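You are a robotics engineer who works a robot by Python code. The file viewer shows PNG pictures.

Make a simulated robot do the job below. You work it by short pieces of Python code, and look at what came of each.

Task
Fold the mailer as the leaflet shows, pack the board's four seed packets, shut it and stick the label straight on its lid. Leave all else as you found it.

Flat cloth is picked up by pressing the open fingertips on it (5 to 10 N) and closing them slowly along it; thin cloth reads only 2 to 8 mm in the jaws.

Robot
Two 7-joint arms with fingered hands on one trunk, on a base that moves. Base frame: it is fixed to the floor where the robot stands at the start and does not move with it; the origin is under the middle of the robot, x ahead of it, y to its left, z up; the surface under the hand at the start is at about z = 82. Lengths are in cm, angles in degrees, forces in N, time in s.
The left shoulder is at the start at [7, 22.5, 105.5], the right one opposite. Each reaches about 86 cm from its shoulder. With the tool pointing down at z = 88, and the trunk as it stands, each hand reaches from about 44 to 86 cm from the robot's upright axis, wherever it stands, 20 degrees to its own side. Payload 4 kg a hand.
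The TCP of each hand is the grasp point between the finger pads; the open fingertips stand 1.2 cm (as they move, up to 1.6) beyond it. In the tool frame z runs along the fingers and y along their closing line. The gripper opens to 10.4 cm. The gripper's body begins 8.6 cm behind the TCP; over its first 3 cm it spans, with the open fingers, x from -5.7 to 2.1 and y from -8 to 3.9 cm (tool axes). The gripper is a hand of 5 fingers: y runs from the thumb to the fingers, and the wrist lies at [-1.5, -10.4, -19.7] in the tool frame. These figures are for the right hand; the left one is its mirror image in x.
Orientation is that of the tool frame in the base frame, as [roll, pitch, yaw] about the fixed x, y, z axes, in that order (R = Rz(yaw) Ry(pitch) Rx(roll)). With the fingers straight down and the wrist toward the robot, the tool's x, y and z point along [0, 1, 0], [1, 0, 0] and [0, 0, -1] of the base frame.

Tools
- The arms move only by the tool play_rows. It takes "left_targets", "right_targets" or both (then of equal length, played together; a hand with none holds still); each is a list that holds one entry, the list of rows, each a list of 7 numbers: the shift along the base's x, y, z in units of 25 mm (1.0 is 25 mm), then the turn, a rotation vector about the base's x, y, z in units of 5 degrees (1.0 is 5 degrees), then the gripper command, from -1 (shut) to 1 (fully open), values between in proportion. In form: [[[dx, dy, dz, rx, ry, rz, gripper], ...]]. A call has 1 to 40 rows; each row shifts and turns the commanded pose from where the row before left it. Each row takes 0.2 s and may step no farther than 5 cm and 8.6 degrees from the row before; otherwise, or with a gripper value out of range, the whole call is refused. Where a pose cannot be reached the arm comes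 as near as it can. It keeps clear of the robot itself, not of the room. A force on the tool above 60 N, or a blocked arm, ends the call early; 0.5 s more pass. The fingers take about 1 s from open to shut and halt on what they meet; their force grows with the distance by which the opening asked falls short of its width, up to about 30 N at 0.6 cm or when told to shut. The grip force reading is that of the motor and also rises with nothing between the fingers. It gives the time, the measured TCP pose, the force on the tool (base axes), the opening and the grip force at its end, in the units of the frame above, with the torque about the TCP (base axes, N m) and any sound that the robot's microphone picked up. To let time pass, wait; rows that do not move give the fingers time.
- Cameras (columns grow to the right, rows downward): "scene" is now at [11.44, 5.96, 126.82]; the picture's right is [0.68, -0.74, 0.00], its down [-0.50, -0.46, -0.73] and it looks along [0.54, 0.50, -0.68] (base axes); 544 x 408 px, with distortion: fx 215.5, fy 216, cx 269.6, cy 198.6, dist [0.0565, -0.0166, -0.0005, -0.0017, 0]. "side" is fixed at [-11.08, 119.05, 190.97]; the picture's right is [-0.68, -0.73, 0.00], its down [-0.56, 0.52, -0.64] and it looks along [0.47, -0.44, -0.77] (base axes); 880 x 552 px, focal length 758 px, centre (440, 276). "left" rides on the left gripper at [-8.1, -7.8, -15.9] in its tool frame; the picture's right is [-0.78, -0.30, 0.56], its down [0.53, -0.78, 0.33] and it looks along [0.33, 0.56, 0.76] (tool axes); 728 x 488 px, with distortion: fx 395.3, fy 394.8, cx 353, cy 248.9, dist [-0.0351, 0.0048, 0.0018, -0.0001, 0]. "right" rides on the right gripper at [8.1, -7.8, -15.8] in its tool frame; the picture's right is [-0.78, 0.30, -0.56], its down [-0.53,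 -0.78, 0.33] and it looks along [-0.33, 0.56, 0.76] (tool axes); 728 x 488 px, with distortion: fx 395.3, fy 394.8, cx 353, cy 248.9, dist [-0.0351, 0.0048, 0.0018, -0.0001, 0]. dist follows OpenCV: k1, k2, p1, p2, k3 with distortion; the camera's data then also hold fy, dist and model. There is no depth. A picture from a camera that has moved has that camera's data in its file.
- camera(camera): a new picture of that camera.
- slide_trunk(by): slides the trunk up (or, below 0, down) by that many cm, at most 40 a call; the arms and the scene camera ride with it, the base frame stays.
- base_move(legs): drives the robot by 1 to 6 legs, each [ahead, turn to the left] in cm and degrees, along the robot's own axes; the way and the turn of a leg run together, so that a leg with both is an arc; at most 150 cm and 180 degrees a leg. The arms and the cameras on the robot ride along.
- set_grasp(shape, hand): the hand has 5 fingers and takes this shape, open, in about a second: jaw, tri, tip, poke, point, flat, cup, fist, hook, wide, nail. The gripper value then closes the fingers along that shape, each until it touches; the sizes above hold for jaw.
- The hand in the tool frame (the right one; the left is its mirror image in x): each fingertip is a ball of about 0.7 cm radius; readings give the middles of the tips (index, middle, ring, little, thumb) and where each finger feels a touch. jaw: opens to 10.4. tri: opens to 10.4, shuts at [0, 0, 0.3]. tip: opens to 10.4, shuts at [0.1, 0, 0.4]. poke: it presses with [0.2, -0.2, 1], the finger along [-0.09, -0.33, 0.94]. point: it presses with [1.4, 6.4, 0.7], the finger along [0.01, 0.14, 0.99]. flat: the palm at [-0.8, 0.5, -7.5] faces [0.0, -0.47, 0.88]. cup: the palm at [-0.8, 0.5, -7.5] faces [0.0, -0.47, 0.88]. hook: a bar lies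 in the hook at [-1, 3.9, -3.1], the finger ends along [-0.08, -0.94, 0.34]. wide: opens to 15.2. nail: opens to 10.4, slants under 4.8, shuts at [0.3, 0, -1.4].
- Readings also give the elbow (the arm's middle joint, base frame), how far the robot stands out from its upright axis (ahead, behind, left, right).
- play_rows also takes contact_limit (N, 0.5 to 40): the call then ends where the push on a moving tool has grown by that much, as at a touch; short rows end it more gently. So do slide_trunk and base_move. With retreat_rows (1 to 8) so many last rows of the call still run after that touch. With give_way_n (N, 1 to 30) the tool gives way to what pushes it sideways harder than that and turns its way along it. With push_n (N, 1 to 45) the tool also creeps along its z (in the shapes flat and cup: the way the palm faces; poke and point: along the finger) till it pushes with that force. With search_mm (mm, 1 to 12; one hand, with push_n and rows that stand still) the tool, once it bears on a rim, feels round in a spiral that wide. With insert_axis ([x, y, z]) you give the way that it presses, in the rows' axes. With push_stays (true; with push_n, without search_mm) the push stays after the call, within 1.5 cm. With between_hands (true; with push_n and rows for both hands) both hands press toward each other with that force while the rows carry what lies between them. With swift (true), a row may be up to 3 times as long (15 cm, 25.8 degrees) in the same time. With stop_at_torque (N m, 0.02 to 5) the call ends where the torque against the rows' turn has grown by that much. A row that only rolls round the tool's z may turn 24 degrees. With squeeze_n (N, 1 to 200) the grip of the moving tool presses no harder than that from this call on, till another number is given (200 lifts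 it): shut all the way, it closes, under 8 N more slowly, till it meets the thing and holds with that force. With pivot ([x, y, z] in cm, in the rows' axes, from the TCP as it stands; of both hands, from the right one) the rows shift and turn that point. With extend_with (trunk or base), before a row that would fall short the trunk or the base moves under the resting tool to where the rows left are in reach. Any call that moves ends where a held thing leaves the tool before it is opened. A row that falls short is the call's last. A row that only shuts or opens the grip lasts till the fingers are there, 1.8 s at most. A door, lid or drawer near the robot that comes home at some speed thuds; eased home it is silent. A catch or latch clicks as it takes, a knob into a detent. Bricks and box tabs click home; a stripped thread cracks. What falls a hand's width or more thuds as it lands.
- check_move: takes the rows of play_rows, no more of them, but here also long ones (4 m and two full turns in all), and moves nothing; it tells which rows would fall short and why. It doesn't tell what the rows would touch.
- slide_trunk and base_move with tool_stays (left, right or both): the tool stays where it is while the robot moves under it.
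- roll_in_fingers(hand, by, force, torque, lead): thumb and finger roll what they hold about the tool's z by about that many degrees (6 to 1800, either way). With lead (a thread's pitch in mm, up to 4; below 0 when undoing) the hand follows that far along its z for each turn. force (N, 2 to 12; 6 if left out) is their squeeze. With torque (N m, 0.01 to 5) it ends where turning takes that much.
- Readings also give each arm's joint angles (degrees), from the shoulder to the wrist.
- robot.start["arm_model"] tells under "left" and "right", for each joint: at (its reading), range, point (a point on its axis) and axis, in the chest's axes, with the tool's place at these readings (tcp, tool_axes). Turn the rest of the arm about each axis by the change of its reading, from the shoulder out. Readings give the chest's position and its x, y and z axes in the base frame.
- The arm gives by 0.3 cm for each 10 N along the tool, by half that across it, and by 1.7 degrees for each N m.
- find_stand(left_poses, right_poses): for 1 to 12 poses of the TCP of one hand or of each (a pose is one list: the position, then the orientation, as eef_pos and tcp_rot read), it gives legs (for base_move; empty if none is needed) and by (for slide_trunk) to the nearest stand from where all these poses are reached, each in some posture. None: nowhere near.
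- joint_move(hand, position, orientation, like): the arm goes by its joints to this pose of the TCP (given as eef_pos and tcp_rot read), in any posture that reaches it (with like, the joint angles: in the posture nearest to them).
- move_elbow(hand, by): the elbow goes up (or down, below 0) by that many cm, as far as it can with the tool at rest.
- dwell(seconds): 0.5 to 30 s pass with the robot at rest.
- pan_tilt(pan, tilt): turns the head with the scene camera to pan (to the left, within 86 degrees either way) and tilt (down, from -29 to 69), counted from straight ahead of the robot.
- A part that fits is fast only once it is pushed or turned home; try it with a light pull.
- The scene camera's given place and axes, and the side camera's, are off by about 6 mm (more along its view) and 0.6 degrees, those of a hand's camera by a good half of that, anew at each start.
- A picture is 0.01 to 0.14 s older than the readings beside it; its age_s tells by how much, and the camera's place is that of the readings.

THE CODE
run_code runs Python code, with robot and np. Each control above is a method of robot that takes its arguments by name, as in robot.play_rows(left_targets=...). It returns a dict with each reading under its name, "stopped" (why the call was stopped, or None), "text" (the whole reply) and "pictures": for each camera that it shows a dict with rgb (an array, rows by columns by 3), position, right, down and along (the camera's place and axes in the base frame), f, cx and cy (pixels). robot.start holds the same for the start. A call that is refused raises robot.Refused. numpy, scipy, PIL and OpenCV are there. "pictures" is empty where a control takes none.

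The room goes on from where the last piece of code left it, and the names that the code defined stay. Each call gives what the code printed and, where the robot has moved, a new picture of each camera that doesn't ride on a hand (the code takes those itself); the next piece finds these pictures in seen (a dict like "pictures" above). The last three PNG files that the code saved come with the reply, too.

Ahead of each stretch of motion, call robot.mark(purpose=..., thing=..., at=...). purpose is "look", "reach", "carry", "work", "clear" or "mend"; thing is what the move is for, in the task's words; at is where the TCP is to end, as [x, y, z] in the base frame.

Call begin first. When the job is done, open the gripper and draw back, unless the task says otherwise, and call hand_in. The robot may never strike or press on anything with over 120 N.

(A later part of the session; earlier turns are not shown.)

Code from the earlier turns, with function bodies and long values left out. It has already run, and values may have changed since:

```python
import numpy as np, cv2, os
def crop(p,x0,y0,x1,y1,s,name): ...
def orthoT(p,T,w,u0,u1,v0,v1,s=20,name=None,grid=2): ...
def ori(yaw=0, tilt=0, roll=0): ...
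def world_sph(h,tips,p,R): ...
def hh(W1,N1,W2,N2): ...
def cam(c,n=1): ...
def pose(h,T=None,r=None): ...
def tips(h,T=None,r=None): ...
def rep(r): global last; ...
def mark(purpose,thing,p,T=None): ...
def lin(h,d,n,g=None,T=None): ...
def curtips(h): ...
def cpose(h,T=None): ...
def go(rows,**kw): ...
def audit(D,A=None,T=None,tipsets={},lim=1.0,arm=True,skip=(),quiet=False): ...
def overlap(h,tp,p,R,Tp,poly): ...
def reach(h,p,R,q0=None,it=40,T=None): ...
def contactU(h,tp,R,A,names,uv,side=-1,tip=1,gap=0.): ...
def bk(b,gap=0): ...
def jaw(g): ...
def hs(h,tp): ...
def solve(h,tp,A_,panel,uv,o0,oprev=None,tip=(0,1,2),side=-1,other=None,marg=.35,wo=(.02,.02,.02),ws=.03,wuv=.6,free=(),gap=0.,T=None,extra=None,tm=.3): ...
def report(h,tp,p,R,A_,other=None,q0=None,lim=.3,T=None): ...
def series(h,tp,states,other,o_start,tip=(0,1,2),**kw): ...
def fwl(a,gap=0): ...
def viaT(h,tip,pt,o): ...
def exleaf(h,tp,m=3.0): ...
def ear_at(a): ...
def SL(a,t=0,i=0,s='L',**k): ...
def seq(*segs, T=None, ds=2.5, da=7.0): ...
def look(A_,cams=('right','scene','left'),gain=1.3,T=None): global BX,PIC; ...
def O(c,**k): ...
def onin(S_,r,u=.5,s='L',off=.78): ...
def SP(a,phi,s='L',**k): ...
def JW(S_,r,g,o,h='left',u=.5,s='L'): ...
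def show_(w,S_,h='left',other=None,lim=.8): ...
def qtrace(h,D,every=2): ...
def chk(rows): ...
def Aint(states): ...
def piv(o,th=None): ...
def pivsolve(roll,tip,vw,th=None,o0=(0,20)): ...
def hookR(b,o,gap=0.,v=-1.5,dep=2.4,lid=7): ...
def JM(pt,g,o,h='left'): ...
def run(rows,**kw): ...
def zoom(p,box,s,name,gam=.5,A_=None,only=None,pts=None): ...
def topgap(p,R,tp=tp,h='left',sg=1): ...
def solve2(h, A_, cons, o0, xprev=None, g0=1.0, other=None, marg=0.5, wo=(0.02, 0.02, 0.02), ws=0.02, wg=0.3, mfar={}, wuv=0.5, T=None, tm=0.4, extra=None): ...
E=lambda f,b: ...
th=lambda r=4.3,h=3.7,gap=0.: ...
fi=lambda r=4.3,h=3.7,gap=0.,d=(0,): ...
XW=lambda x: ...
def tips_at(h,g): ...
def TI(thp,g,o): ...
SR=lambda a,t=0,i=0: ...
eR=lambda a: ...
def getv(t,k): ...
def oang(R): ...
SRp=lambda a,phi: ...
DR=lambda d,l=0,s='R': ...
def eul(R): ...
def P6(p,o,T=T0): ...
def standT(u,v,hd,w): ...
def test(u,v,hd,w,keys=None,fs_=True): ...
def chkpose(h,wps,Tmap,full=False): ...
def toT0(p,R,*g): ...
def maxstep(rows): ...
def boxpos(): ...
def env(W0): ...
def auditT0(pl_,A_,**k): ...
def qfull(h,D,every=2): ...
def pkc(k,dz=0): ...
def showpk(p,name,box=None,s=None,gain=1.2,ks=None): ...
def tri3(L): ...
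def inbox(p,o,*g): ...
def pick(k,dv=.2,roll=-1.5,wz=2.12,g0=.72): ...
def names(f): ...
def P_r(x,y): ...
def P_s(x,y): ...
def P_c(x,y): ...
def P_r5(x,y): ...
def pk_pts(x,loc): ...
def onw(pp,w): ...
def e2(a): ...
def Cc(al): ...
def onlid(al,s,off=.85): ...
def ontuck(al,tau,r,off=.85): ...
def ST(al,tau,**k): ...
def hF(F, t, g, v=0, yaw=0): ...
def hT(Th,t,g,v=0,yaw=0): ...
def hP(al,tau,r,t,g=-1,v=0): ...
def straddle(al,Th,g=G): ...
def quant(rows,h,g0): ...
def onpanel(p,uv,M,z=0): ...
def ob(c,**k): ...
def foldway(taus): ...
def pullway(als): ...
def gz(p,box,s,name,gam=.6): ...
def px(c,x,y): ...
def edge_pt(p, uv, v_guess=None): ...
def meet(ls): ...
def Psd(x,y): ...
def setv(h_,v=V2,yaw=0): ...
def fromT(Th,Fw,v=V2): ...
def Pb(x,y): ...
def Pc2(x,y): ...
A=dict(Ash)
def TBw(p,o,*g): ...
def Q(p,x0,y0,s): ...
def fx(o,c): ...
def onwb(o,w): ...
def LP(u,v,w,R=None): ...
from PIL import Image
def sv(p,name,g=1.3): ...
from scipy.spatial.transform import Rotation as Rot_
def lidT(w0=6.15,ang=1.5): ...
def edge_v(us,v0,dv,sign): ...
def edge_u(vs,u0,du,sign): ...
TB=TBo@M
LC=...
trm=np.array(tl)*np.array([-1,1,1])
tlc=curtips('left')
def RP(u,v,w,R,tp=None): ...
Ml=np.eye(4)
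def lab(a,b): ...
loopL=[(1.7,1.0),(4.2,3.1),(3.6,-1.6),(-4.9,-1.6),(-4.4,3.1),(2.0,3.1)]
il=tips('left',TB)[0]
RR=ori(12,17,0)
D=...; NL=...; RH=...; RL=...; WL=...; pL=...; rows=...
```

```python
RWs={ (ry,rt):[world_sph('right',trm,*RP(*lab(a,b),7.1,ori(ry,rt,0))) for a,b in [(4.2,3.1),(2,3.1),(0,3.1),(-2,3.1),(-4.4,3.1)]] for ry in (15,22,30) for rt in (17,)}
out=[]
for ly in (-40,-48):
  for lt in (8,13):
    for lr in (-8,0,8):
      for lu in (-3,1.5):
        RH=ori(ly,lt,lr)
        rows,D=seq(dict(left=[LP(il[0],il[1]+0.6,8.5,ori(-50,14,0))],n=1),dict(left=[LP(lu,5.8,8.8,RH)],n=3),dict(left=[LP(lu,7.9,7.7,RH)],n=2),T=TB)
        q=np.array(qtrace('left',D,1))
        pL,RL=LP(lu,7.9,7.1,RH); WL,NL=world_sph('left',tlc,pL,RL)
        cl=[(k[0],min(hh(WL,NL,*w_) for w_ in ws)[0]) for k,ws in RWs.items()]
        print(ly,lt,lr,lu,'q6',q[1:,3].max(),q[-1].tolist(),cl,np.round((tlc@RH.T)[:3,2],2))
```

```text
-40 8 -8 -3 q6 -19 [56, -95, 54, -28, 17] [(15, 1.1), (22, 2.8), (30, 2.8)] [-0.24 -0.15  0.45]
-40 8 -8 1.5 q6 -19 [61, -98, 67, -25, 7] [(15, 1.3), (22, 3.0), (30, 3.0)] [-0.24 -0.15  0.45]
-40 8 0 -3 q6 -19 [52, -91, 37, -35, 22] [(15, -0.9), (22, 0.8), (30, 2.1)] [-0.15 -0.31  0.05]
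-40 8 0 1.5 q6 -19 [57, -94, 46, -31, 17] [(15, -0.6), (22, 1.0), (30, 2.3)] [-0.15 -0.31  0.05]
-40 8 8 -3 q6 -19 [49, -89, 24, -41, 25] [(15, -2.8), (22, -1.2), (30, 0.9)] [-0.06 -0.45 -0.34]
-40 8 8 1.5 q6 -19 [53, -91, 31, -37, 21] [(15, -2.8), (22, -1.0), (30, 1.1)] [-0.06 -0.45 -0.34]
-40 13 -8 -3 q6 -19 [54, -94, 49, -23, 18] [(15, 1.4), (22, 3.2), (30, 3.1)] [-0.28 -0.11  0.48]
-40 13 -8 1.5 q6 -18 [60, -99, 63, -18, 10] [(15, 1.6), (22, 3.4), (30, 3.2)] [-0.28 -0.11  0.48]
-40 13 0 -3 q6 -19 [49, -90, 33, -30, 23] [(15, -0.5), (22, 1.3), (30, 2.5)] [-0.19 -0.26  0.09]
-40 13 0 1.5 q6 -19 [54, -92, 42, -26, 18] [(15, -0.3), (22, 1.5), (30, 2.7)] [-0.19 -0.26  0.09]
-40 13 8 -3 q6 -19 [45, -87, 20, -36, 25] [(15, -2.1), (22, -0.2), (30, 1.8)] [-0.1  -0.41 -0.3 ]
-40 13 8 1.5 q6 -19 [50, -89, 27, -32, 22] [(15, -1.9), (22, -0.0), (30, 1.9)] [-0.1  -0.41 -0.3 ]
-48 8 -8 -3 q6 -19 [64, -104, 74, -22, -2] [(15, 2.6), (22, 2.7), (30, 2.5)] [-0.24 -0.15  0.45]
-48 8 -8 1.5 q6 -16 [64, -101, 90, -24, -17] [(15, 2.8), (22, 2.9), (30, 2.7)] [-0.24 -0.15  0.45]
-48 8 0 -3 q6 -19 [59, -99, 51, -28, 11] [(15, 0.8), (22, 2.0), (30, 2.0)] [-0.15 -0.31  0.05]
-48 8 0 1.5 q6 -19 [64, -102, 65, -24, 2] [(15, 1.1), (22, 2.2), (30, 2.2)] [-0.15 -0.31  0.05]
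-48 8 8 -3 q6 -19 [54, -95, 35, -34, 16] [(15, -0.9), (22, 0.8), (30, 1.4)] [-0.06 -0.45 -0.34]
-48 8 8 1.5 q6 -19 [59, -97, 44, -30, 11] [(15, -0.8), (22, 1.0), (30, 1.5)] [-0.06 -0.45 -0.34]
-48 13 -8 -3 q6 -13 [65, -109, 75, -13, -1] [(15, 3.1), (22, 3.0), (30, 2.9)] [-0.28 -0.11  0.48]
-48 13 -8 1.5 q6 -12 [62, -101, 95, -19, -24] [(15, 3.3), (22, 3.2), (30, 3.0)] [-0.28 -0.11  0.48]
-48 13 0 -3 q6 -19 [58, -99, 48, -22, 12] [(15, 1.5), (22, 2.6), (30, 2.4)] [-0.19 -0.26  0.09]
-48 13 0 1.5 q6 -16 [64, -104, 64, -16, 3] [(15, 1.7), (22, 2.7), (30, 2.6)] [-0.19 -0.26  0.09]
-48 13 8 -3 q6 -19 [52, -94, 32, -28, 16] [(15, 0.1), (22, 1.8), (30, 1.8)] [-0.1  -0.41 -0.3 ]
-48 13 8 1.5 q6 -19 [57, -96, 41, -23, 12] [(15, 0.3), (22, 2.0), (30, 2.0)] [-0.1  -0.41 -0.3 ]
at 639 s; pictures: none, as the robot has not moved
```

```python
RH=ori(-42,10,-6); RR=ori(22,17,0)
rows,D=seq(dict(left=[LP(il[0],il[1]+0.6,8.5,ori(-49,14,-1))],right=[((-8.0,-1.5,9.9),ori(1,57,0),-0.9)],n=2),
           dict(left=[LP(0.8,6.0,8.8,RH)],right=[((-6.2,-1.9,10.5),ori(9,45,0),-1.0)],n=4),
           dict(left=[LP(0.5,7.9,7.6,RH)],right=[(*RP(*lab(1.66,1.26),8.0,RR),-1.0)],n=6),T=TB)
rows['right_targets'][0]=[list(r_[:6])+[g] for r_,g in zip(rows['right_targets'][0],[-0.8,-0.9]+[-1.0]*10)]
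res=audit(D,A,T=TB,lim=2.5)
print(qtrace('left',D,2)); print(qtrace('right',D,2))
assert res[0]['hands'][0]>2 if isinstance(res[0],dict) else True
mark('reach','label',RP(*lab(1.66,1.26),8.0,RR)[0],TB)
r=go(rows)
mark('work','mailer lid',LP(0.5,7.9,7.1,RH)[0],TB)
r=run(lin('left',(0,0,0),5,T=TB),push_n=12,insert_axis=[0,0,-1],push_stays=True)
print(np.round(tips('left',TB),2)); print(np.round(tips('right',TB),2)); print(last['right_fingertips'])
pl=cam('left',3); pr=cam('right',3)
TLd=lidT()
orthoT(pr,TLd,0,-9,8,-12,11,s=40,name='R.png',grid=2)
sv(pr,'R2.png'); sv(pl,'L2.png')
```

```text
rows 12 {'left back': (0.7, 'ring', 0), 'left lid': (-0.23, 'middle', 0), 'right front': (1.55, 'thumb', 0), 'right lid': (0.78, 'thumb', 12), 'right tuck': (2.09, 'thumb', 8), 'hands': (2.7, "('cam', 'palm')", 0), 'left topL': (0.54, 'ring', 12), 'left innerL': (0.54, 'ring', 12), 'left dustL': (0.77, 'ring', 12), 'left sideL': (0.69, 'ring', 12), 'left earBL': (1.04, 'ring', 12)}
[[62, -106, 49, -15, 19], [61, -102, 51, -20, 17], [61, -100, 54, -23, 15], [60, -97, 58, -26, 13], [58, -94, 59, -27, 9], [56, -92, 60, -27, 6], [54, -90, 61, -28, 2]]
[[-19, -51, -104, -82, 108], [-19, -52, -101, -80, 107], [-20, -51, -93, -74, 102], [-20, -49, -83, -68, 97], [-17, -45, -65, -62, 85], [-11, -41, -43, -59, 73], [-3, -40, -21, -59, 63]]
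t 641.5 stopped: None
  left tcp [1.   8.33 7.77] F [1.  0.3 0.3] gap 0.0 gripF 29.6 q [68, 17, -109, 84, 59, -18, 21]
  right tcp [ 1.6  -1.26  8.32] F [ 0.7 -0.5 -0.5] gap 0.0 gripF 29.9 q [-4, 36, -38, 120, -20, -59, 61]
  >> left joints allow a turn about the tool's z of: [0.0, -120.0] | right joints allow a turn about the tool's z of: [90.0, -300.0]
t 644.1 stopped: None
  left tcp [1.03 8.24 7.58] F [-1.1 -1.4 11.8] gap 0.0 gripF 30.4 q [67, 17, -109, 84, 58, -18, 21]
  right tcp [ 1.47 -1.22  8.39] F [0.5 0.5 0.7] gap 0.0 gripF 29.9 q [-4, 36, -38, 120, -20, -59, 61]
  >> left_mean force: [-0.79, -0.05, 8.91] | left_still pressing with: 12 | right_mean force: [-0.06, 0.04, -0.01] | left joints allow a turn about the tool's z of: [0.0, -110.0]
[[ 0.28  8.04  7.48]
 [ 2.03  8.72  7.25]
 [ 3.1  10.14  7.33]
 [ 4.32 11.22  8.48]
 [ 1.81  7.83  7.97]]
[[ 1.15 -0.5   8.13]
 [ 2.21 -2.32  8.15]
 [ 2.88 -3.6   8.4 ]
 [ 3.23 -4.99  9.63]
 [ 2.29 -1.1   8.92]]
[[0.79, -0.1, 0.24], [-1.29, 0.19, 0.31], [-2.73, 0.4, 0.11], [-4.15, 0.56, -1.13], [-0.19, 0.92, -0.28]]
at 645 s; pictures: scene, side, R.png, R2.png, L2.png
```

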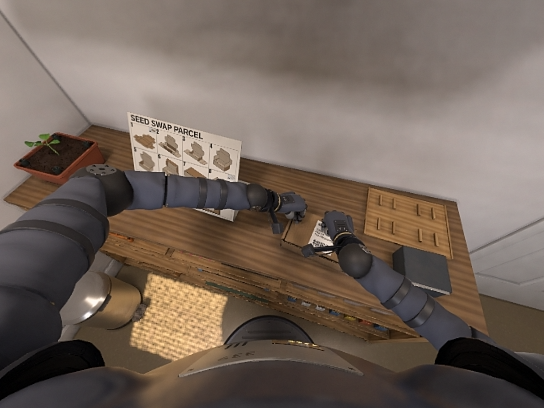

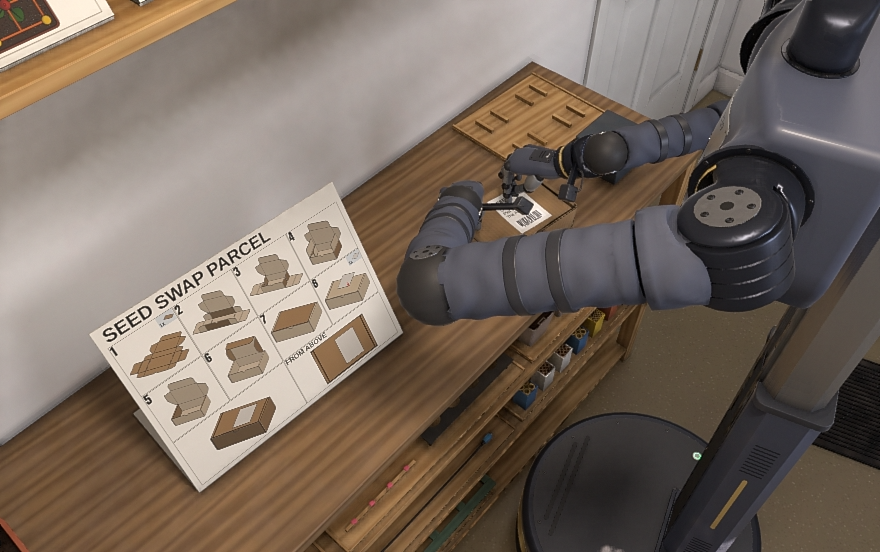

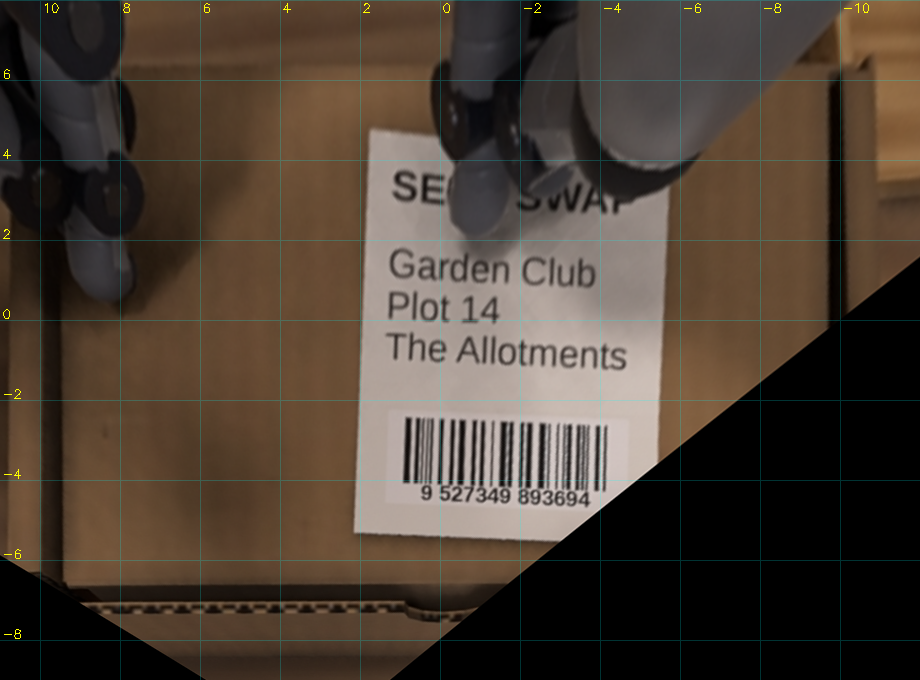

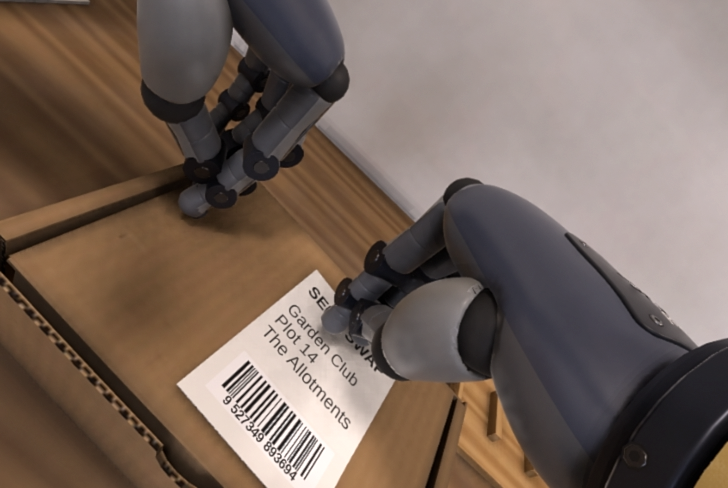

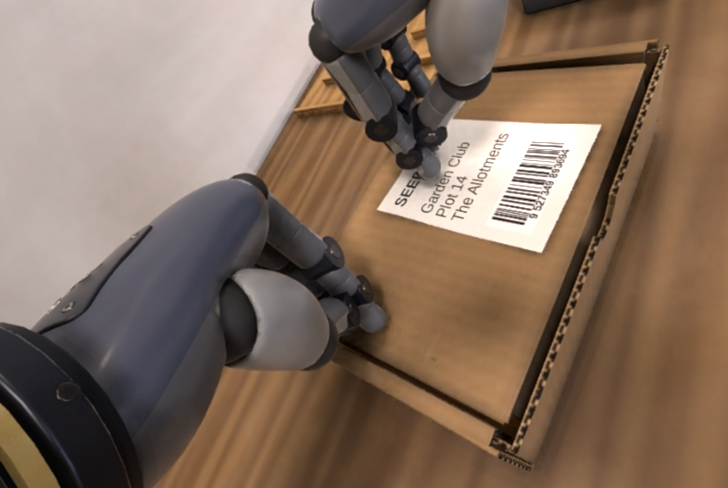

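```python
trn=curtips('right')
for rl in (-2,0,2): print(rl,np.round((trn@ori(22,17,rl).T)[:,2],2))
rl=min((-2,2),key=lambda x:(trn@ori(22,17,x).T)[0,2]-(trn@ori(22,17,x).T)[1,2])
RR2=ori(22,17,rl)
def WP(a,b,dw=0.0):
    u,v=lab(a,b); return RP(u,v,7.35+0.026*(u-1.3)+dw,RR2,trn)
rows0,D0=seq(dict(right=[WP(1.66,1.26)],n=2),T=TB)
segs=[((1.66,1.26),2),((1.66,1.26),2),((1.66,-1.26),2),((-1.66,-1.26),3),((-1.66,1.26),2),((4.4,3.2),5),((4.4,3.2),1),((4.35,-3.2),5),((4.35,-3.2),1),((-4.45,-3.2),6),((-4.45,-3.2),1),((-4.45,3.2),5),((-4.45,3.2),1),((1.9,3.2),5)]
rowsA,DA=seq(*[dict(right=[WP(*ab)],n=n) for ab,n in segs],T=TB)
res=audit(DA,A,T=TB,lim=3.0)
print(qtrace('right',DA,4))
RW=rowsA['right_targets'][0]; print(len(RW))
```

```text
-2 [-0.29 -0.2   0.11  1.39  0.54]
0 [-0.26 -0.24  0.01  1.24  0.54]
2 [-0.23 -0.29 -0.08  1.1   0.53]
rows 41 {'right lid': (0.39, 'index', 29), 'right topR': (1.59, 'ring', 22), 'right innerR': (1.59, 'ring', 22), 'right dustR': (1.39, 'ring', 22), 'right back': (1.07, 'ring', 16), 'hands': (2.4, "('cam', 'cam')", 16), 'right earBR': (2.1, 'ring', 22), 'right sideR': (2.13, 'ring', 22), 'right earFR': (2.23, 'ring', 29), 'right front': (1.67, 'index', 29), 'right tuck': (0.91, 'index', 29)}
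[[-5, -38, -21, -58, 61], [-5, -38, -22, -59, 60], [-11, -37, -25, -58, 63], [-7, -39, -26, -60, 60], [0, -38, -19, -58, 57], [-4, -35, -18, -55, 59], [-9, -33, -20, -54, 62], [-17, -35, -29, -57, 65], [-15, -39, -32, -60, 63], [-11, -42, -33, -63, 60], [-5, -39, -25, -60, 58]]
41
at 645 s; pictures: none, as the robot has not moved
```

```python
mark('work','label',WP(1.9,3.2)[0],TB)
r=go(rows0)
rows,D=seq(*[dict(right=[WP(*ab)],n=n) for ab,n in segs[1:]],T=TB)
r=run(rows,push_n=9,insert_axis=[0,0,-1])
print(np.round(tips('left',TB),2)); print(np.round(tips('right',TB),2)); print(last['text'][-400:])
pl=cam('left',5); pr=cam('right',5)
orthoT(pl,TLd,0,-9,8,-12,11,s=40,name='L.png',grid=2)
sv(pr,'R2.png'); sv(pl,'L2.png')
```

```text
t 645.7 stopped: None
  left tcp [1.03 8.24 7.58] F [-0.5 -0.  11.1] gap 0.0 gripF 30.2 q [67, 17, -109, 84, 58, -18, 20]
  right tcp [ 1.58 -1.36  7.78] F [-0.1 -0.5  0. ] gap 0.0 gripF 29.5 q [-4, 36, -39, 118, -22, -59, 60]
  >> left_still pressing with: 12 | right joints allow a turn about the tool's z of: [90.0, -300.0]
t 653.9 stopped: None
  left tcp [1.   8.26 7.58] F [ 0.9 -0.2 11.6] gap 0.0 gripF 30.3 q [67, 17, -109, 83, 58, -18, 20]
  right tcp [1.76 0.76 7.23] F [-4.8  0.1 10.5] gap 0.0 gripF 29.6 q [-6, 28, -35, 116, -23, -57, 54]
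  >> left_still pressing with: 12 | left_touch: [-, [1.02, 0.59, 0.4], -, -, -] | right joints allow a turn about the tool's z of: [60.0, -300.0]
[[ 0.25  8.06  7.48]
 [ 2.    8.74  7.25]
 [ 3.07 10.16  7.33]
 [ 4.29 11.24  8.48]
 [ 1.83  7.88  8.02]]
[[ 1.33  1.18  6.98]
 [ 2.25 -0.13  7.05]
 [ 3.17 -1.61  7.31]
 [ 3.5  -2.98  8.58]
 [ 2.52  1.02  7.86]]
.6, -22.7, -57.4, 53.8]
right_elbow: [27.21, 6.81, 104.99]
right joints allow a turn about the tool's z of: [60.0, -300.0]
trunk travel left (down, up): [-84.4, 9.6]
robot x, y, heading: [8.24, 39.26, 21.4]
stands out: [54.2, 27.0, 37.7, 44.5]
chest position: [7.87, 39.2, 134.74]
chest axes: [[0.9307, 0.3657, 0.0023], [-0.3657, 0.9307, -0.0007], [-0.0024, -0.0002, 1.0]]
head pan, tilt: [0.0, 55.9]
at 654 s; pictures: scene, side, L.png, R2.png, L2.png
```

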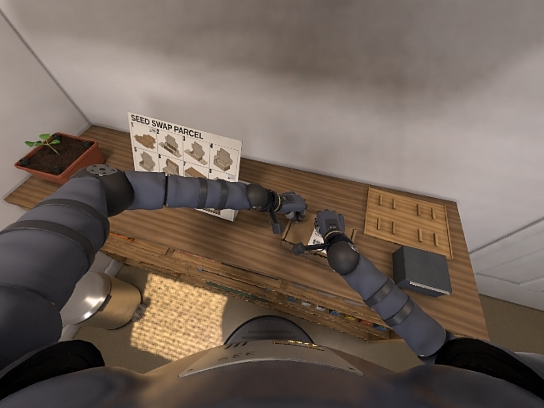

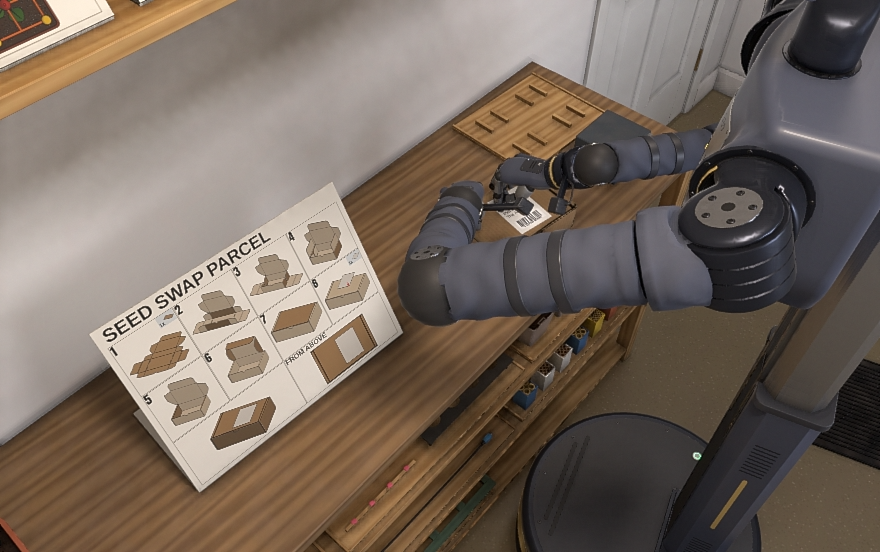

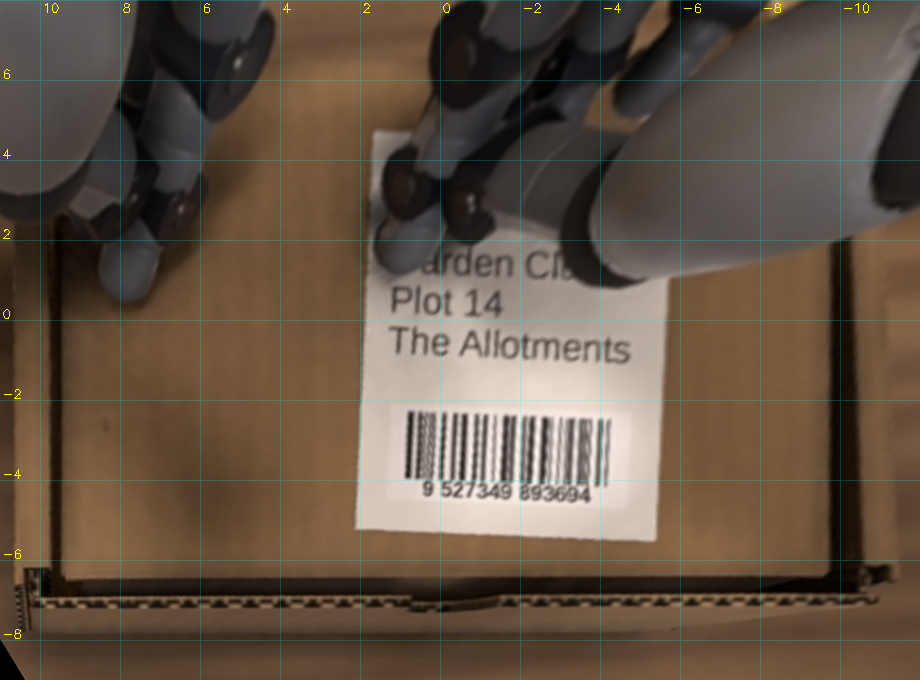

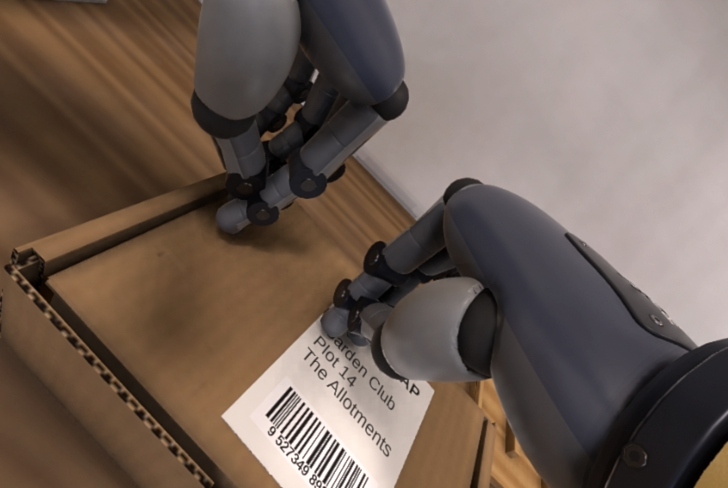

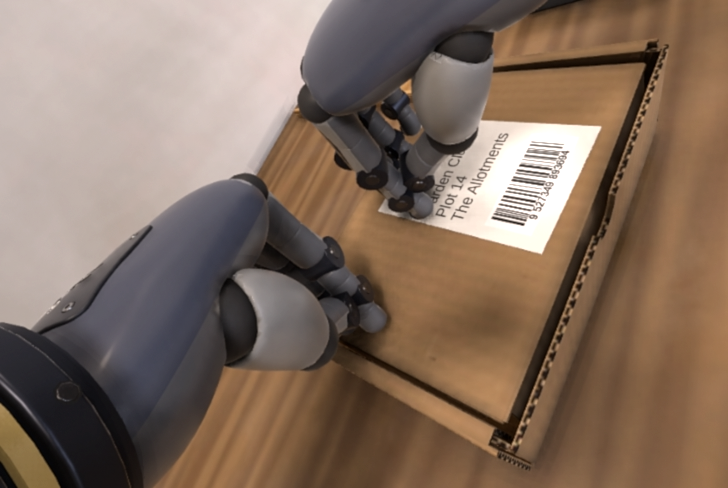

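```python
pLc=pose('left',TB)[0]; pRc=pose('right',TB)[0]
print(cpose('left',TB)[0],cpose('right',TB)[0])
rows,D=seq(dict(left=[(pLc+[0,0.2,2.2],RH,-1.0)],right=[(pRc+[-0.1,-0.3,2.5],RR2,-1.0)],n=2),
           dict(left=[(pLc+[-1.5,2.5,7],ori(-40,9,-4),-0.6)],right=[(pRc+[-2,-4,8],ori(20,18,0),-0.6)],n=3),
           dict(left=[((-9,17,23),ori(-32,8,0),1.0)],right=[((-11,-12,25),ori(18,20,0),1.0)],n=6),T=TB)
res=audit(D,A,T=TB,lim=4.0)
print(qtrace('left',D,2)); print(qtrace('right',D,2)); print(chk(rows))
print(np.round(np.array(rows['right_targets']),2)); print(np.round(np.array(rows['left_targets']),2))
```

```text
[0.96592343 8.36448134 6.80826633] [1.97973411 0.56266973 6.74828459]
rows 11 {'left back': (2.2, 'little', 0), 'left lid': (-0.45, 'middle', 0), 'left earFL': (2.35, 'index', 0), 'left earBL': (-0.07, 'ring', 0), 'left sideL': (-0.21, 'ring', 0), 'left topL': (-0.58, 'ring', 0), 'left innerL': (-0.55, 'ring', 0), 'left dustL': (-0.15, 'ring', 0), 'right back': (2.39, 'ring', 0), 'right lid': (-0.41, 'index', 0), 'hands': (2.9, "('cam', 'cam')", 0), 'right reach': (-85.35, '[-65.0, 65.0, -4.0, 143.0, -36.0, -73.0, 79.0]', 11)}
[[66, -109, 61, -16, 17], [66, -104, 62, -21, 15], [65, -98, 57, -29, 18], [64, -93, 52, -36, 22], [63, -88, 48, -42, 26], [62, -85, 45, -48, 30]]
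[[-6, -35, -23, -57, 54], [-5, -35, -21, -62, 52], [-9, -32, -19, -65, 53], [-14, -29, -19, -69, 54], [-24, -25, -22, -72, 57, np.float64(7.1)], [-42, -17, -29, -72, 66, np.float64(20.7)]]
right hand would fall short: row 8, 9, 10, 11 (row 8: joint 4 at its end (1 is at the shoulder); short by 3.0 cm and 0.0 degrees; the last pose is in 
[[[-0.06 -0.02  0.6   0.   -0.    0.   -1.  ]
  [-0.06 -0.02  0.6   0.   -0.    0.   -1.  ]
  [-0.28 -0.48  0.73  0.15 -0.02 -0.13 -0.87]
  [-0.28 -0.48  0.73  0.15 -0.02 -0.13 -0.73]
  [-0.28 -0.48  0.73  0.15 -0.02 -0.13 -0.6 ]
  [-0.74 -0.55  0.65  0.02 -0.06 -0.07 -0.33]
  [-0.74 -0.55  0.65  0.02 -0.06 -0.07 -0.07]
  [-0.74 -0.55  0.65  0.02 -0.06 -0.07  0.2 ]
  [-0.74 -0.55  0.65  0.02 -0.06 -0.07  0.47]
  [-0.74 -0.55  0.65  0.02 -0.06 -0.07  0.73]
  [-0.74 -0.55  0.65  0.02 -0.06 -0.07  1.  ]]]
[[[ 0.01  0.02  0.59  0.   -0.   -0.   -1.  ]
  [ 0.01  0.02  0.59  0.   -0.    0.   -1.  ]
  [-0.19  0.32  0.64  0.14 -0.04  0.13 -0.87]
  [-0.19  0.32  0.64  0.14 -0.04  0.13 -0.73]
  [-0.19  0.32  0.64  0.14 -0.04  0.13 -0.6 ]
  [-0.55  0.44  0.56  0.13 -0.06  0.27 -0.33]
  [-0.55  0.44  0.56  0.13 -0.06  0.27 -0.07]
  [-0.55  0.44  0.56  0.13 -0.06  0.27  0.2 ]
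  [-0.55  0.44  0.56  0.13 -0.06  0.27  0.47]
  [-0.55  0.44  0.56  0.13 -0.06  0.27  0.73]
  [-0.55  0.44  0.56  0.13 -0.06  0.27  1.  ]]]
at 654 s; pictures: scene, side
```

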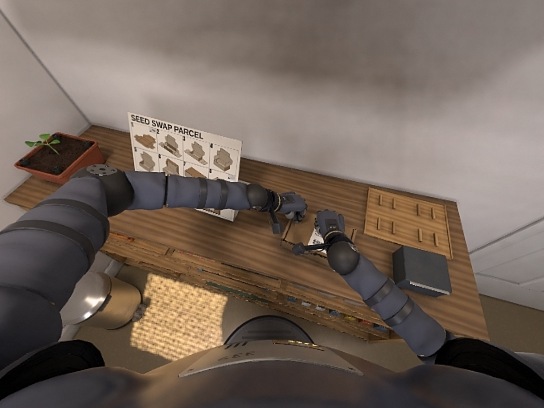

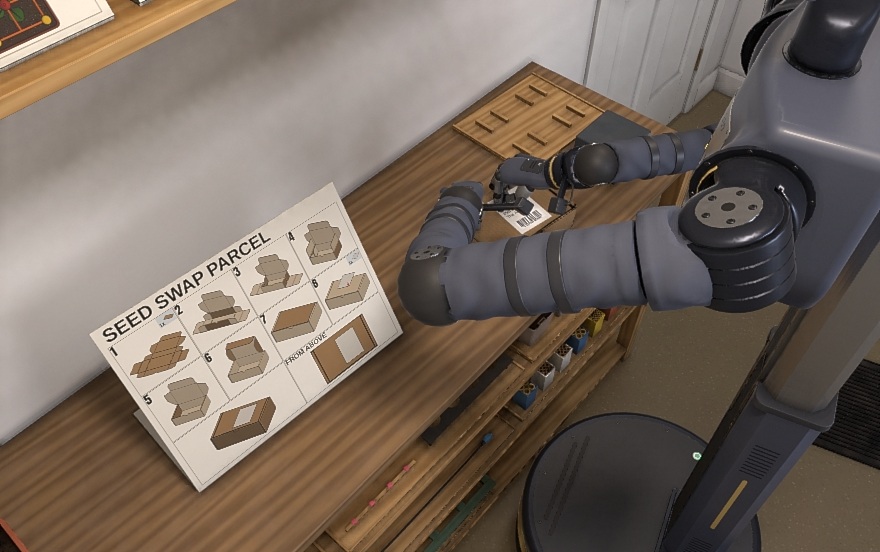

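```python
for endp,eo in [((0,-11,22),ori(18,30,0)),((2,-12,22),ori(20,35,0)),((-2,-10,21),ori(15,35,0)),((3,-13,23),ori(22,38,0))]:
    rows,D=seq(dict(left=[(pLc+[0,0.2,2.2],RH,-1.0)],right=[(pRc+[-0.1,-0.3,2.5],RR2,-1.0)],n=2),
           dict(left=[(pLc+[-1.5,2.5,7],ori(-40,9,-4),-0.6)],right=[(pRc+[0,-3.5,7.5],ori(21,21,0),-0.6)],n=3),
           dict(left=[((-8,17,23),ori(-32,10,0),1.0)],right=[(endp,eo,1.0)],n=6),T=TB)
    res=audit(D,A,T=TB,lim=2.9)
    print(endp,qtrace('right',D,2))
```

```text
rows 11 {'left back': (2.2, 'little', 0), 'left lid': (-0.45, 'middle', 0), 'left earFL': (2.35, 'index', 0), 'left earBL': (-0.07, 'ring', 0), 'left sideL': (-0.21, 'ring', 0), 'left topL': (-0.58, 'ring', 0), 'left innerL': (-0.55, 'ring', 0), 'left dustL': (-0.15, 'ring', 0), 'right back': (2.39, 'ring', 0), 'right lid': (-0.41, 'index', 0), 'hands': (2.9, "('cam', 'cam')", 0), 'right reach': (-6.03, '[-31.0, 50.0, -13.0, 143.0, -27.0, -57.0, 68.0]', 11)}
(0, -11, 22) [[-6, -35, -23, -57, 54], [-5, -35, -21, -62, 52], [-8, -31, -20, -62, 53], [-12, -28, -20, -61, 56], [-18, -23, -23, -60, 59], [-26, -17, -25, -58, 64]]
rows 11 {'left back': (2.2, 'little', 0), 'left lid': (-0.45, 'middle', 0), 'left earFL': (2.35, 'index', 0), 'left earBL': (-0.07, 'ring', 0), 'left sideL': (-0.21, 'ring', 0), 'left topL': (-0.58, 'ring', 0), 'left innerL': (-0.55, 'ring', 0), 'left dustL': (-0.15, 'ring', 0), 'right back': (2.39, 'ring', 0), 'right lid': (-0.41, 'index', 0), 'hands': (2.9, "('cam', 'cam')", 0)}
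(2, -12, 22) [[-6, -35, -23, -57, 54], [-5, -35, -21, -62, 52], [-8, -31, -20, -62, 53], [-13, -27, -21, -60, 56], [-20, -21, -24, -55, 62], [-30, -13, -29, -50, 68]]
rows 11 {'left back': (2.2, 'little', 0), 'left lid': (-0.45, 'middle', 0), 'left earFL': (2.35, 'index', 0), 'left earBL': (-0.07, 'ring', 0), 'left sideL': (-0.21, 'ring', 0), 'left topL': (-0.58, 'ring', 0), 'left innerL': (-0.55, 'ring', 0), 'left dustL': (-0.15, 'ring', 0), 'right back': (2.39, 'ring', 0), 'right lid': (-0.41, 'index', 0), 'hands': (2.9, "('cam', 'cam')", 0), 'right reach': (0.06, '[-34.0, 42.0, -20.0, 143.0, -45.0, -56.0, 72.0]', 11)}
(-2, -10, 21) [[-6, -35, -23, -57, 54], [-5, -35, -21, -62, 52], [-8, -31, -20, -62, 53], [-13, -28, -23, -61, 57], [-21, -25, -31, -59, 62], [-29, -21, -40, -57, 67]]
rows 11 {'left back': (2.2, 'little', 0), 'left lid': (-0.45, 'middle', 0), 'left earFL': (2.35, 'index', 0), 'left earBL': (-0.07, 'ring', 0), 'left sideL': (-0.21, 'ring', 0), 'left topL': (-0.58, 'ring', 0), 'left innerL': (-0.55, 'ring', 0), 'left dustL': (-0.15, 'ring', 0), 'right back': (2.39, 'ring', 0), 'right lid': (-0.41, 'index', 0), 'hands': (2.9, "('cam', 'cam')", 0)}
(3, -13, 23) [[-6, -35, -23, -57, 54], [-5, -35, -21, -62, 52], [-8, -31, -20, -62, 53], [-13, -27, -21, -59, 57], [-22, -19, -25, -52, 63], [-33, -8, -30, -45, 71]]
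at 654 s; pictures: none, as the robot has not moved
```

```python
endp=(3.5,-12,21.5)
rows,D=seq(dict(left=[(pLc+[0,0.2,2.2],RH,-1.0)],right=[(pRc+[-0.1,-0.3,2.5],RR2,-1.0)],n=2),
           dict(left=[(pLc+[-1.5,2.5,7],ori(-40,9,-4),-0.6)],right=[(pRc+[0.3,-3.5,7.5],ori(21,21,0),-0.6)],n=3),
           dict(left=[((-8,17,23),ori(-32,10,0),1.0)],right=[(endp,ori(20,33,0),1.0)],n=6),T=TB)
res=audit(D,A,T=TB,lim=2.9)
c=chk(rows); print(c)
assert 'every row is in reach' in str(c)
mark('clear','mailer',endp,TB)
r=run(rows)
pl=cam('left',6); pr=cam('right',6); pd=cam('side',4); ps=cam('scene',4)
sv(pr,'R2.png'); sv(pl,'L2.png')
orthoT(pl,TLd,0,-9,9,-12,12,s=40,name='L.png',grid=100)
```

```text
rows 11 {'left back': (2.2, 'little', 0), 'left lid': (-0.45, 'middle', 0), 'left earFL': (2.35, 'index', 0), 'left earBL': (-0.07, 'ring', 0), 'left sideL': (-0.21, 'ring', 0), 'left topL': (-0.58, 'ring', 0), 'left innerL': (-0.55, 'ring', 0), 'left dustL': (-0.15, 'ring', 0), 'right back': (2.39, 'ring', 0), 'right lid': (-0.41, 'index', 0), 'hands': (2.9, "('cam', 'cam')", 0)}
every row is in reach
t 657.2 stopped: None
  left tcp [-8.15 17.15 22.9 ] F [ 0.7 -0.2 -0.1] gap 9.87 gripF 0.1 q [75, 45, -98, 126, 41, -44, 41]
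  right tcp [  3.36 -11.95  21.44] F [-0.1 -0.   0.8] gap 9.57 gripF 0.0 q [-32, 49, -6, 140, -24, -47, 68]
  >> left joints allow a turn about the tool's z of: [20.0, -80.0] | right joints allow a turn about the tool's z of: [90.0, -50.0]
at 674 s; pictures: scene, side, R2.png, L2.png, L.png
```

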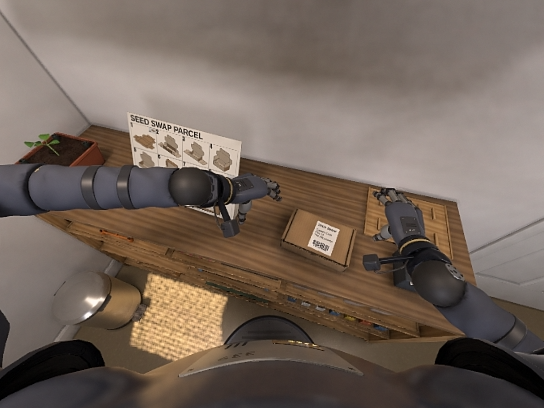

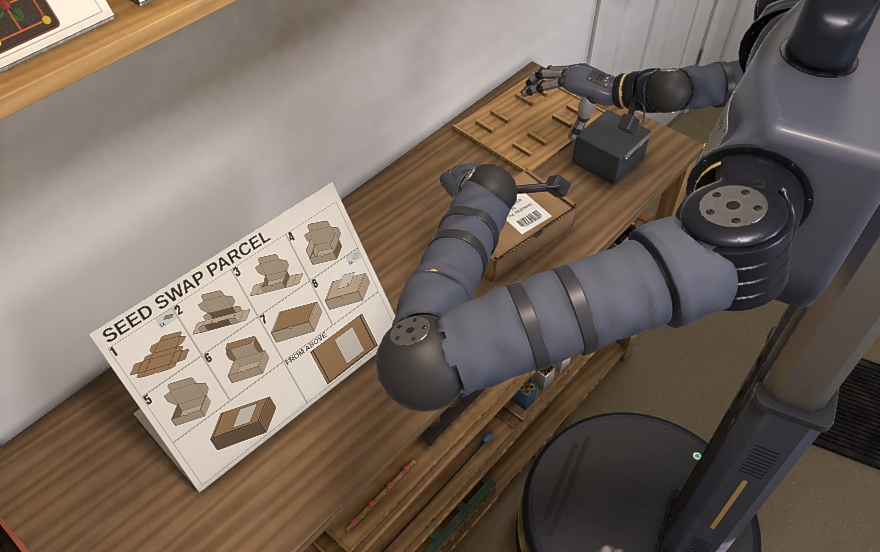

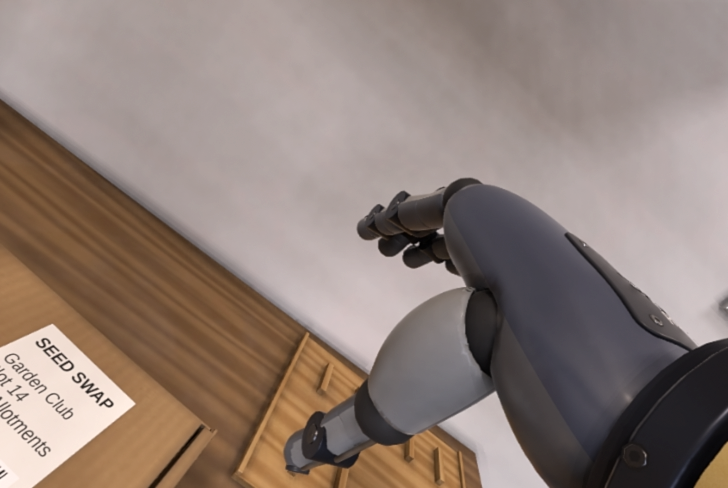

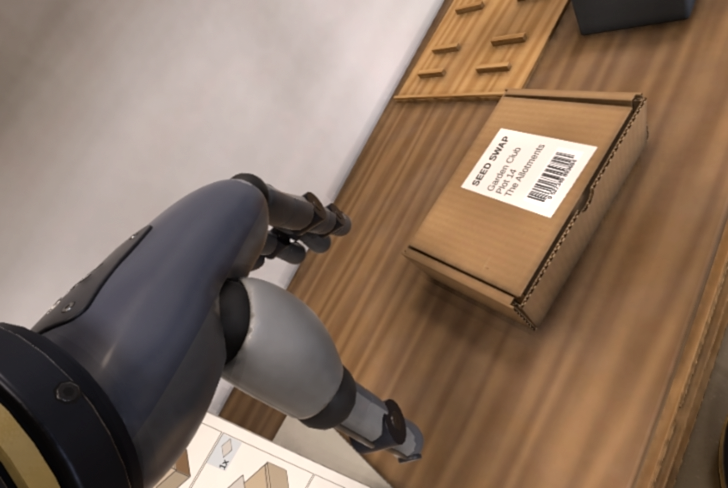

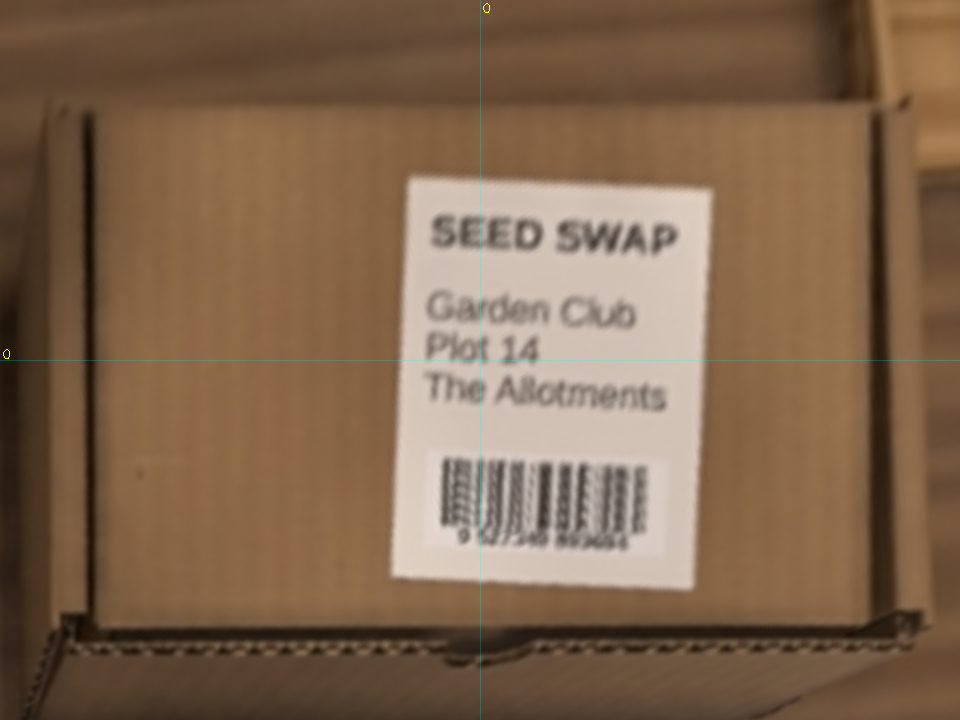

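```python
r1=robot.camera(camera='side'); print(r1['text'][:300])
p0=robot.start['pictures']['side']
a=np.array(p0['rgb']); b=np.array(r1['pictures']['side']['rgb'])
Image.fromarray(np.vstack([a,b])).save('CMP.png')
crop(pd,80,170,420,500,3,'LEAF.png')
pl=cam('left',1)
crop(pl,390,70,670,345,4,'BOX.png')
```

```text
taken
at 678 s; pictures: CMP.png, LEAF.png, BOX.png
```

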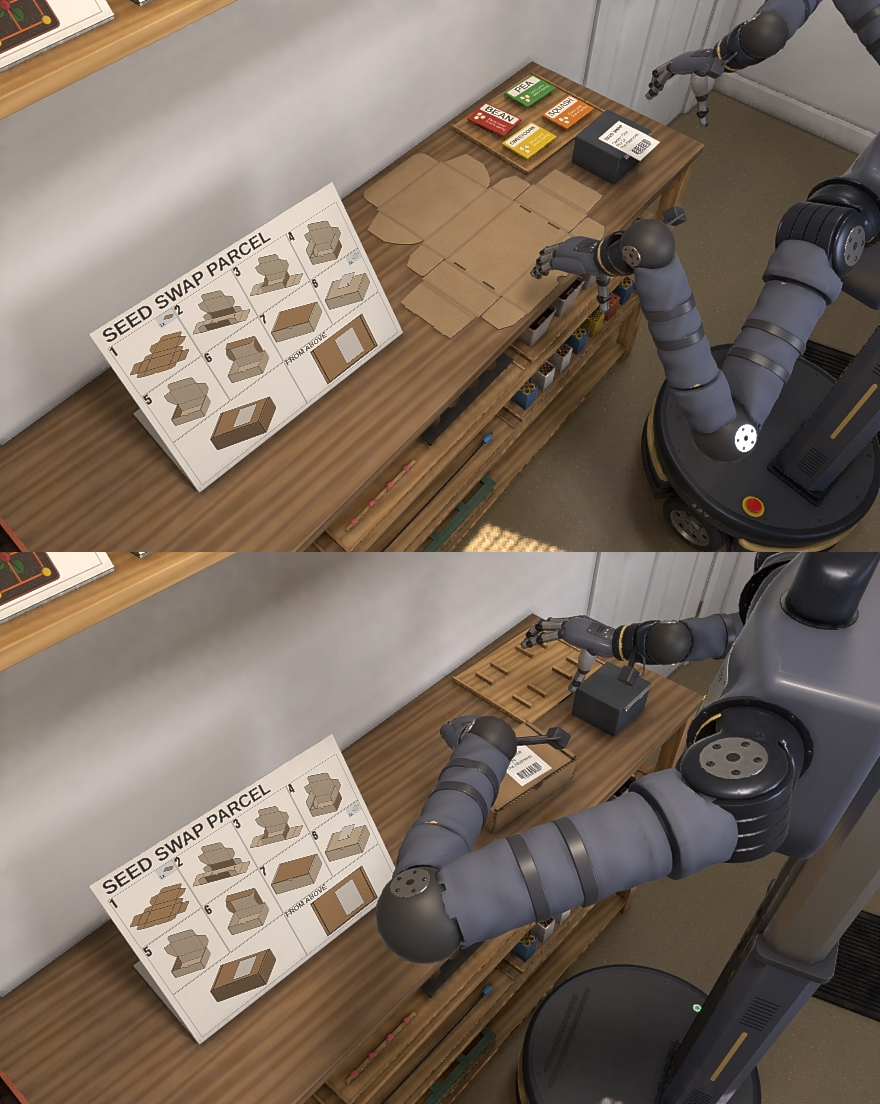

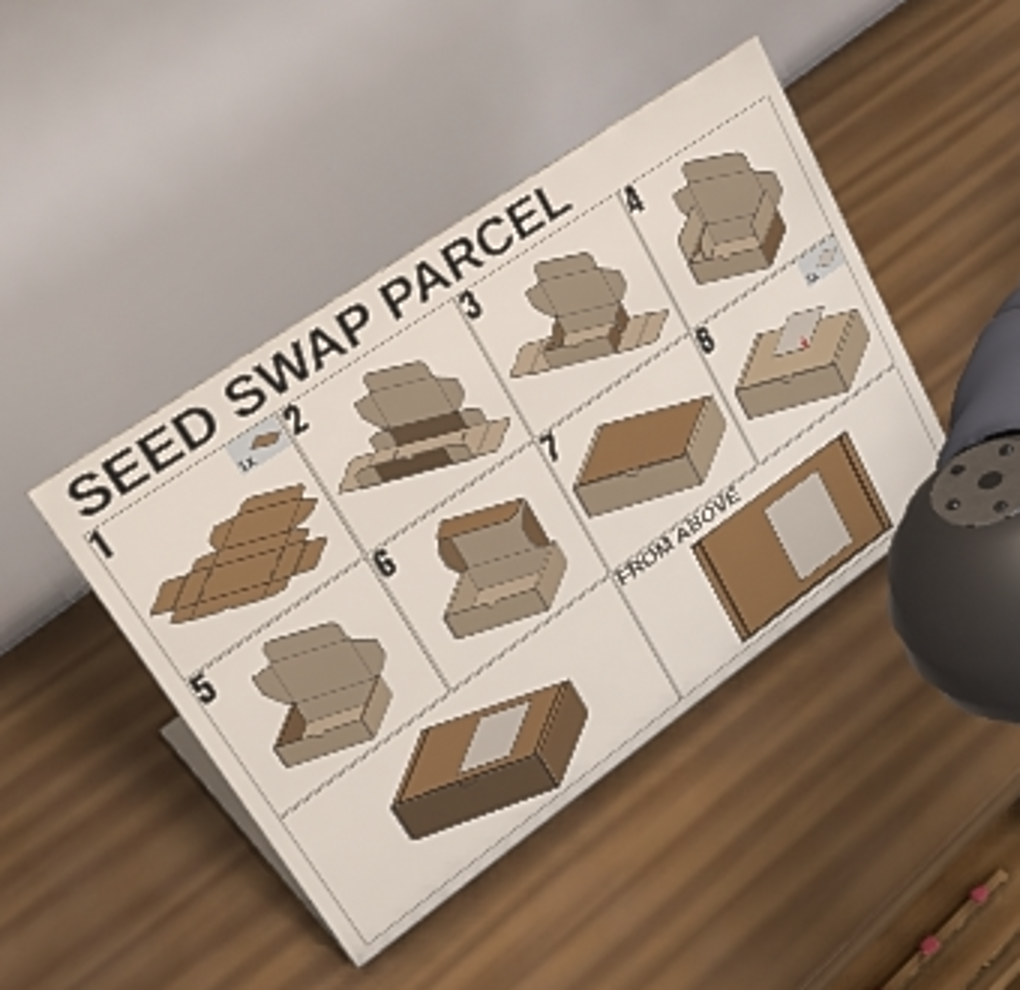

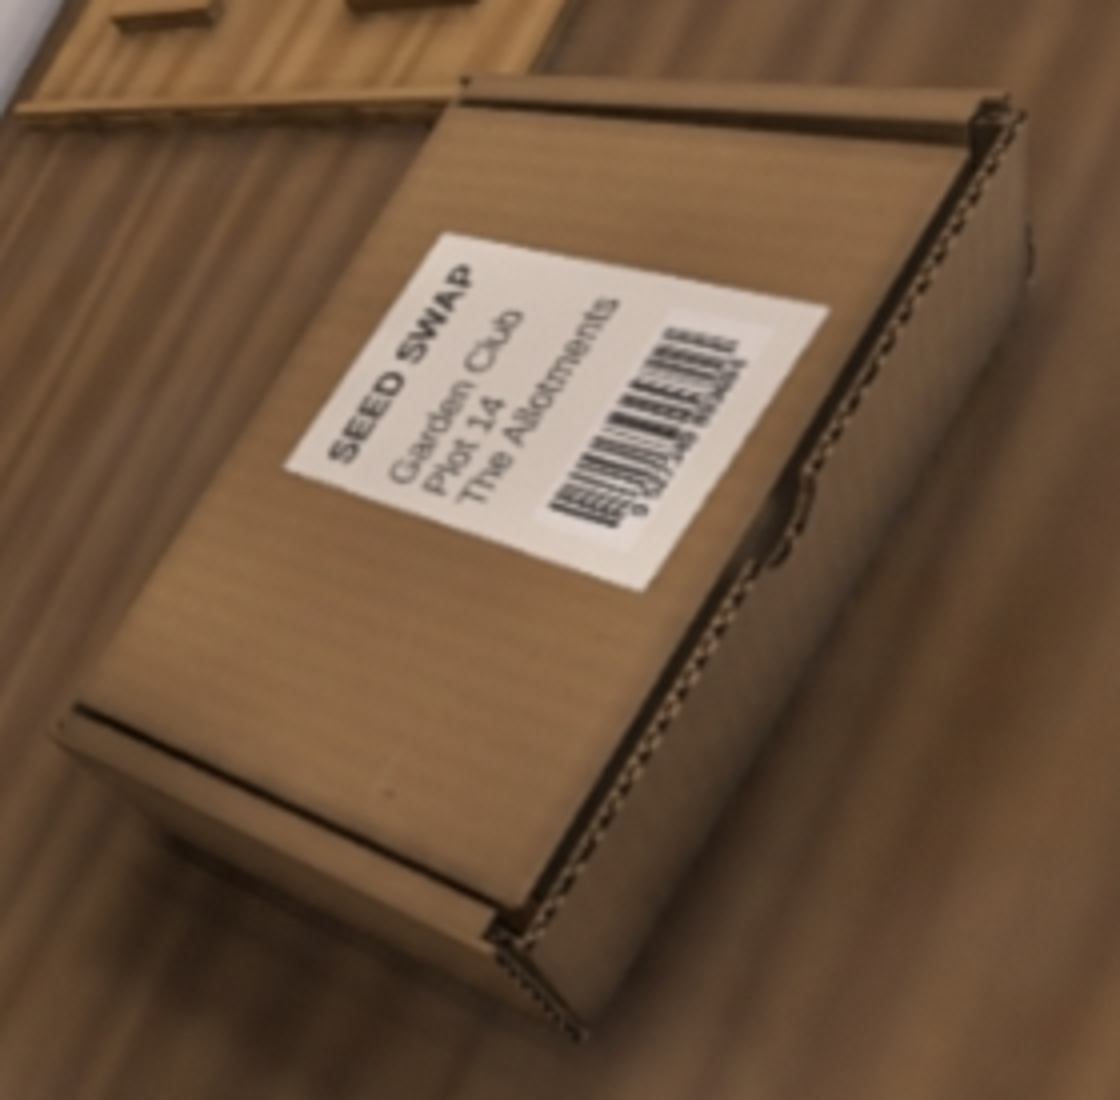

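Request:
hand_in()

```text
Handed in.
```

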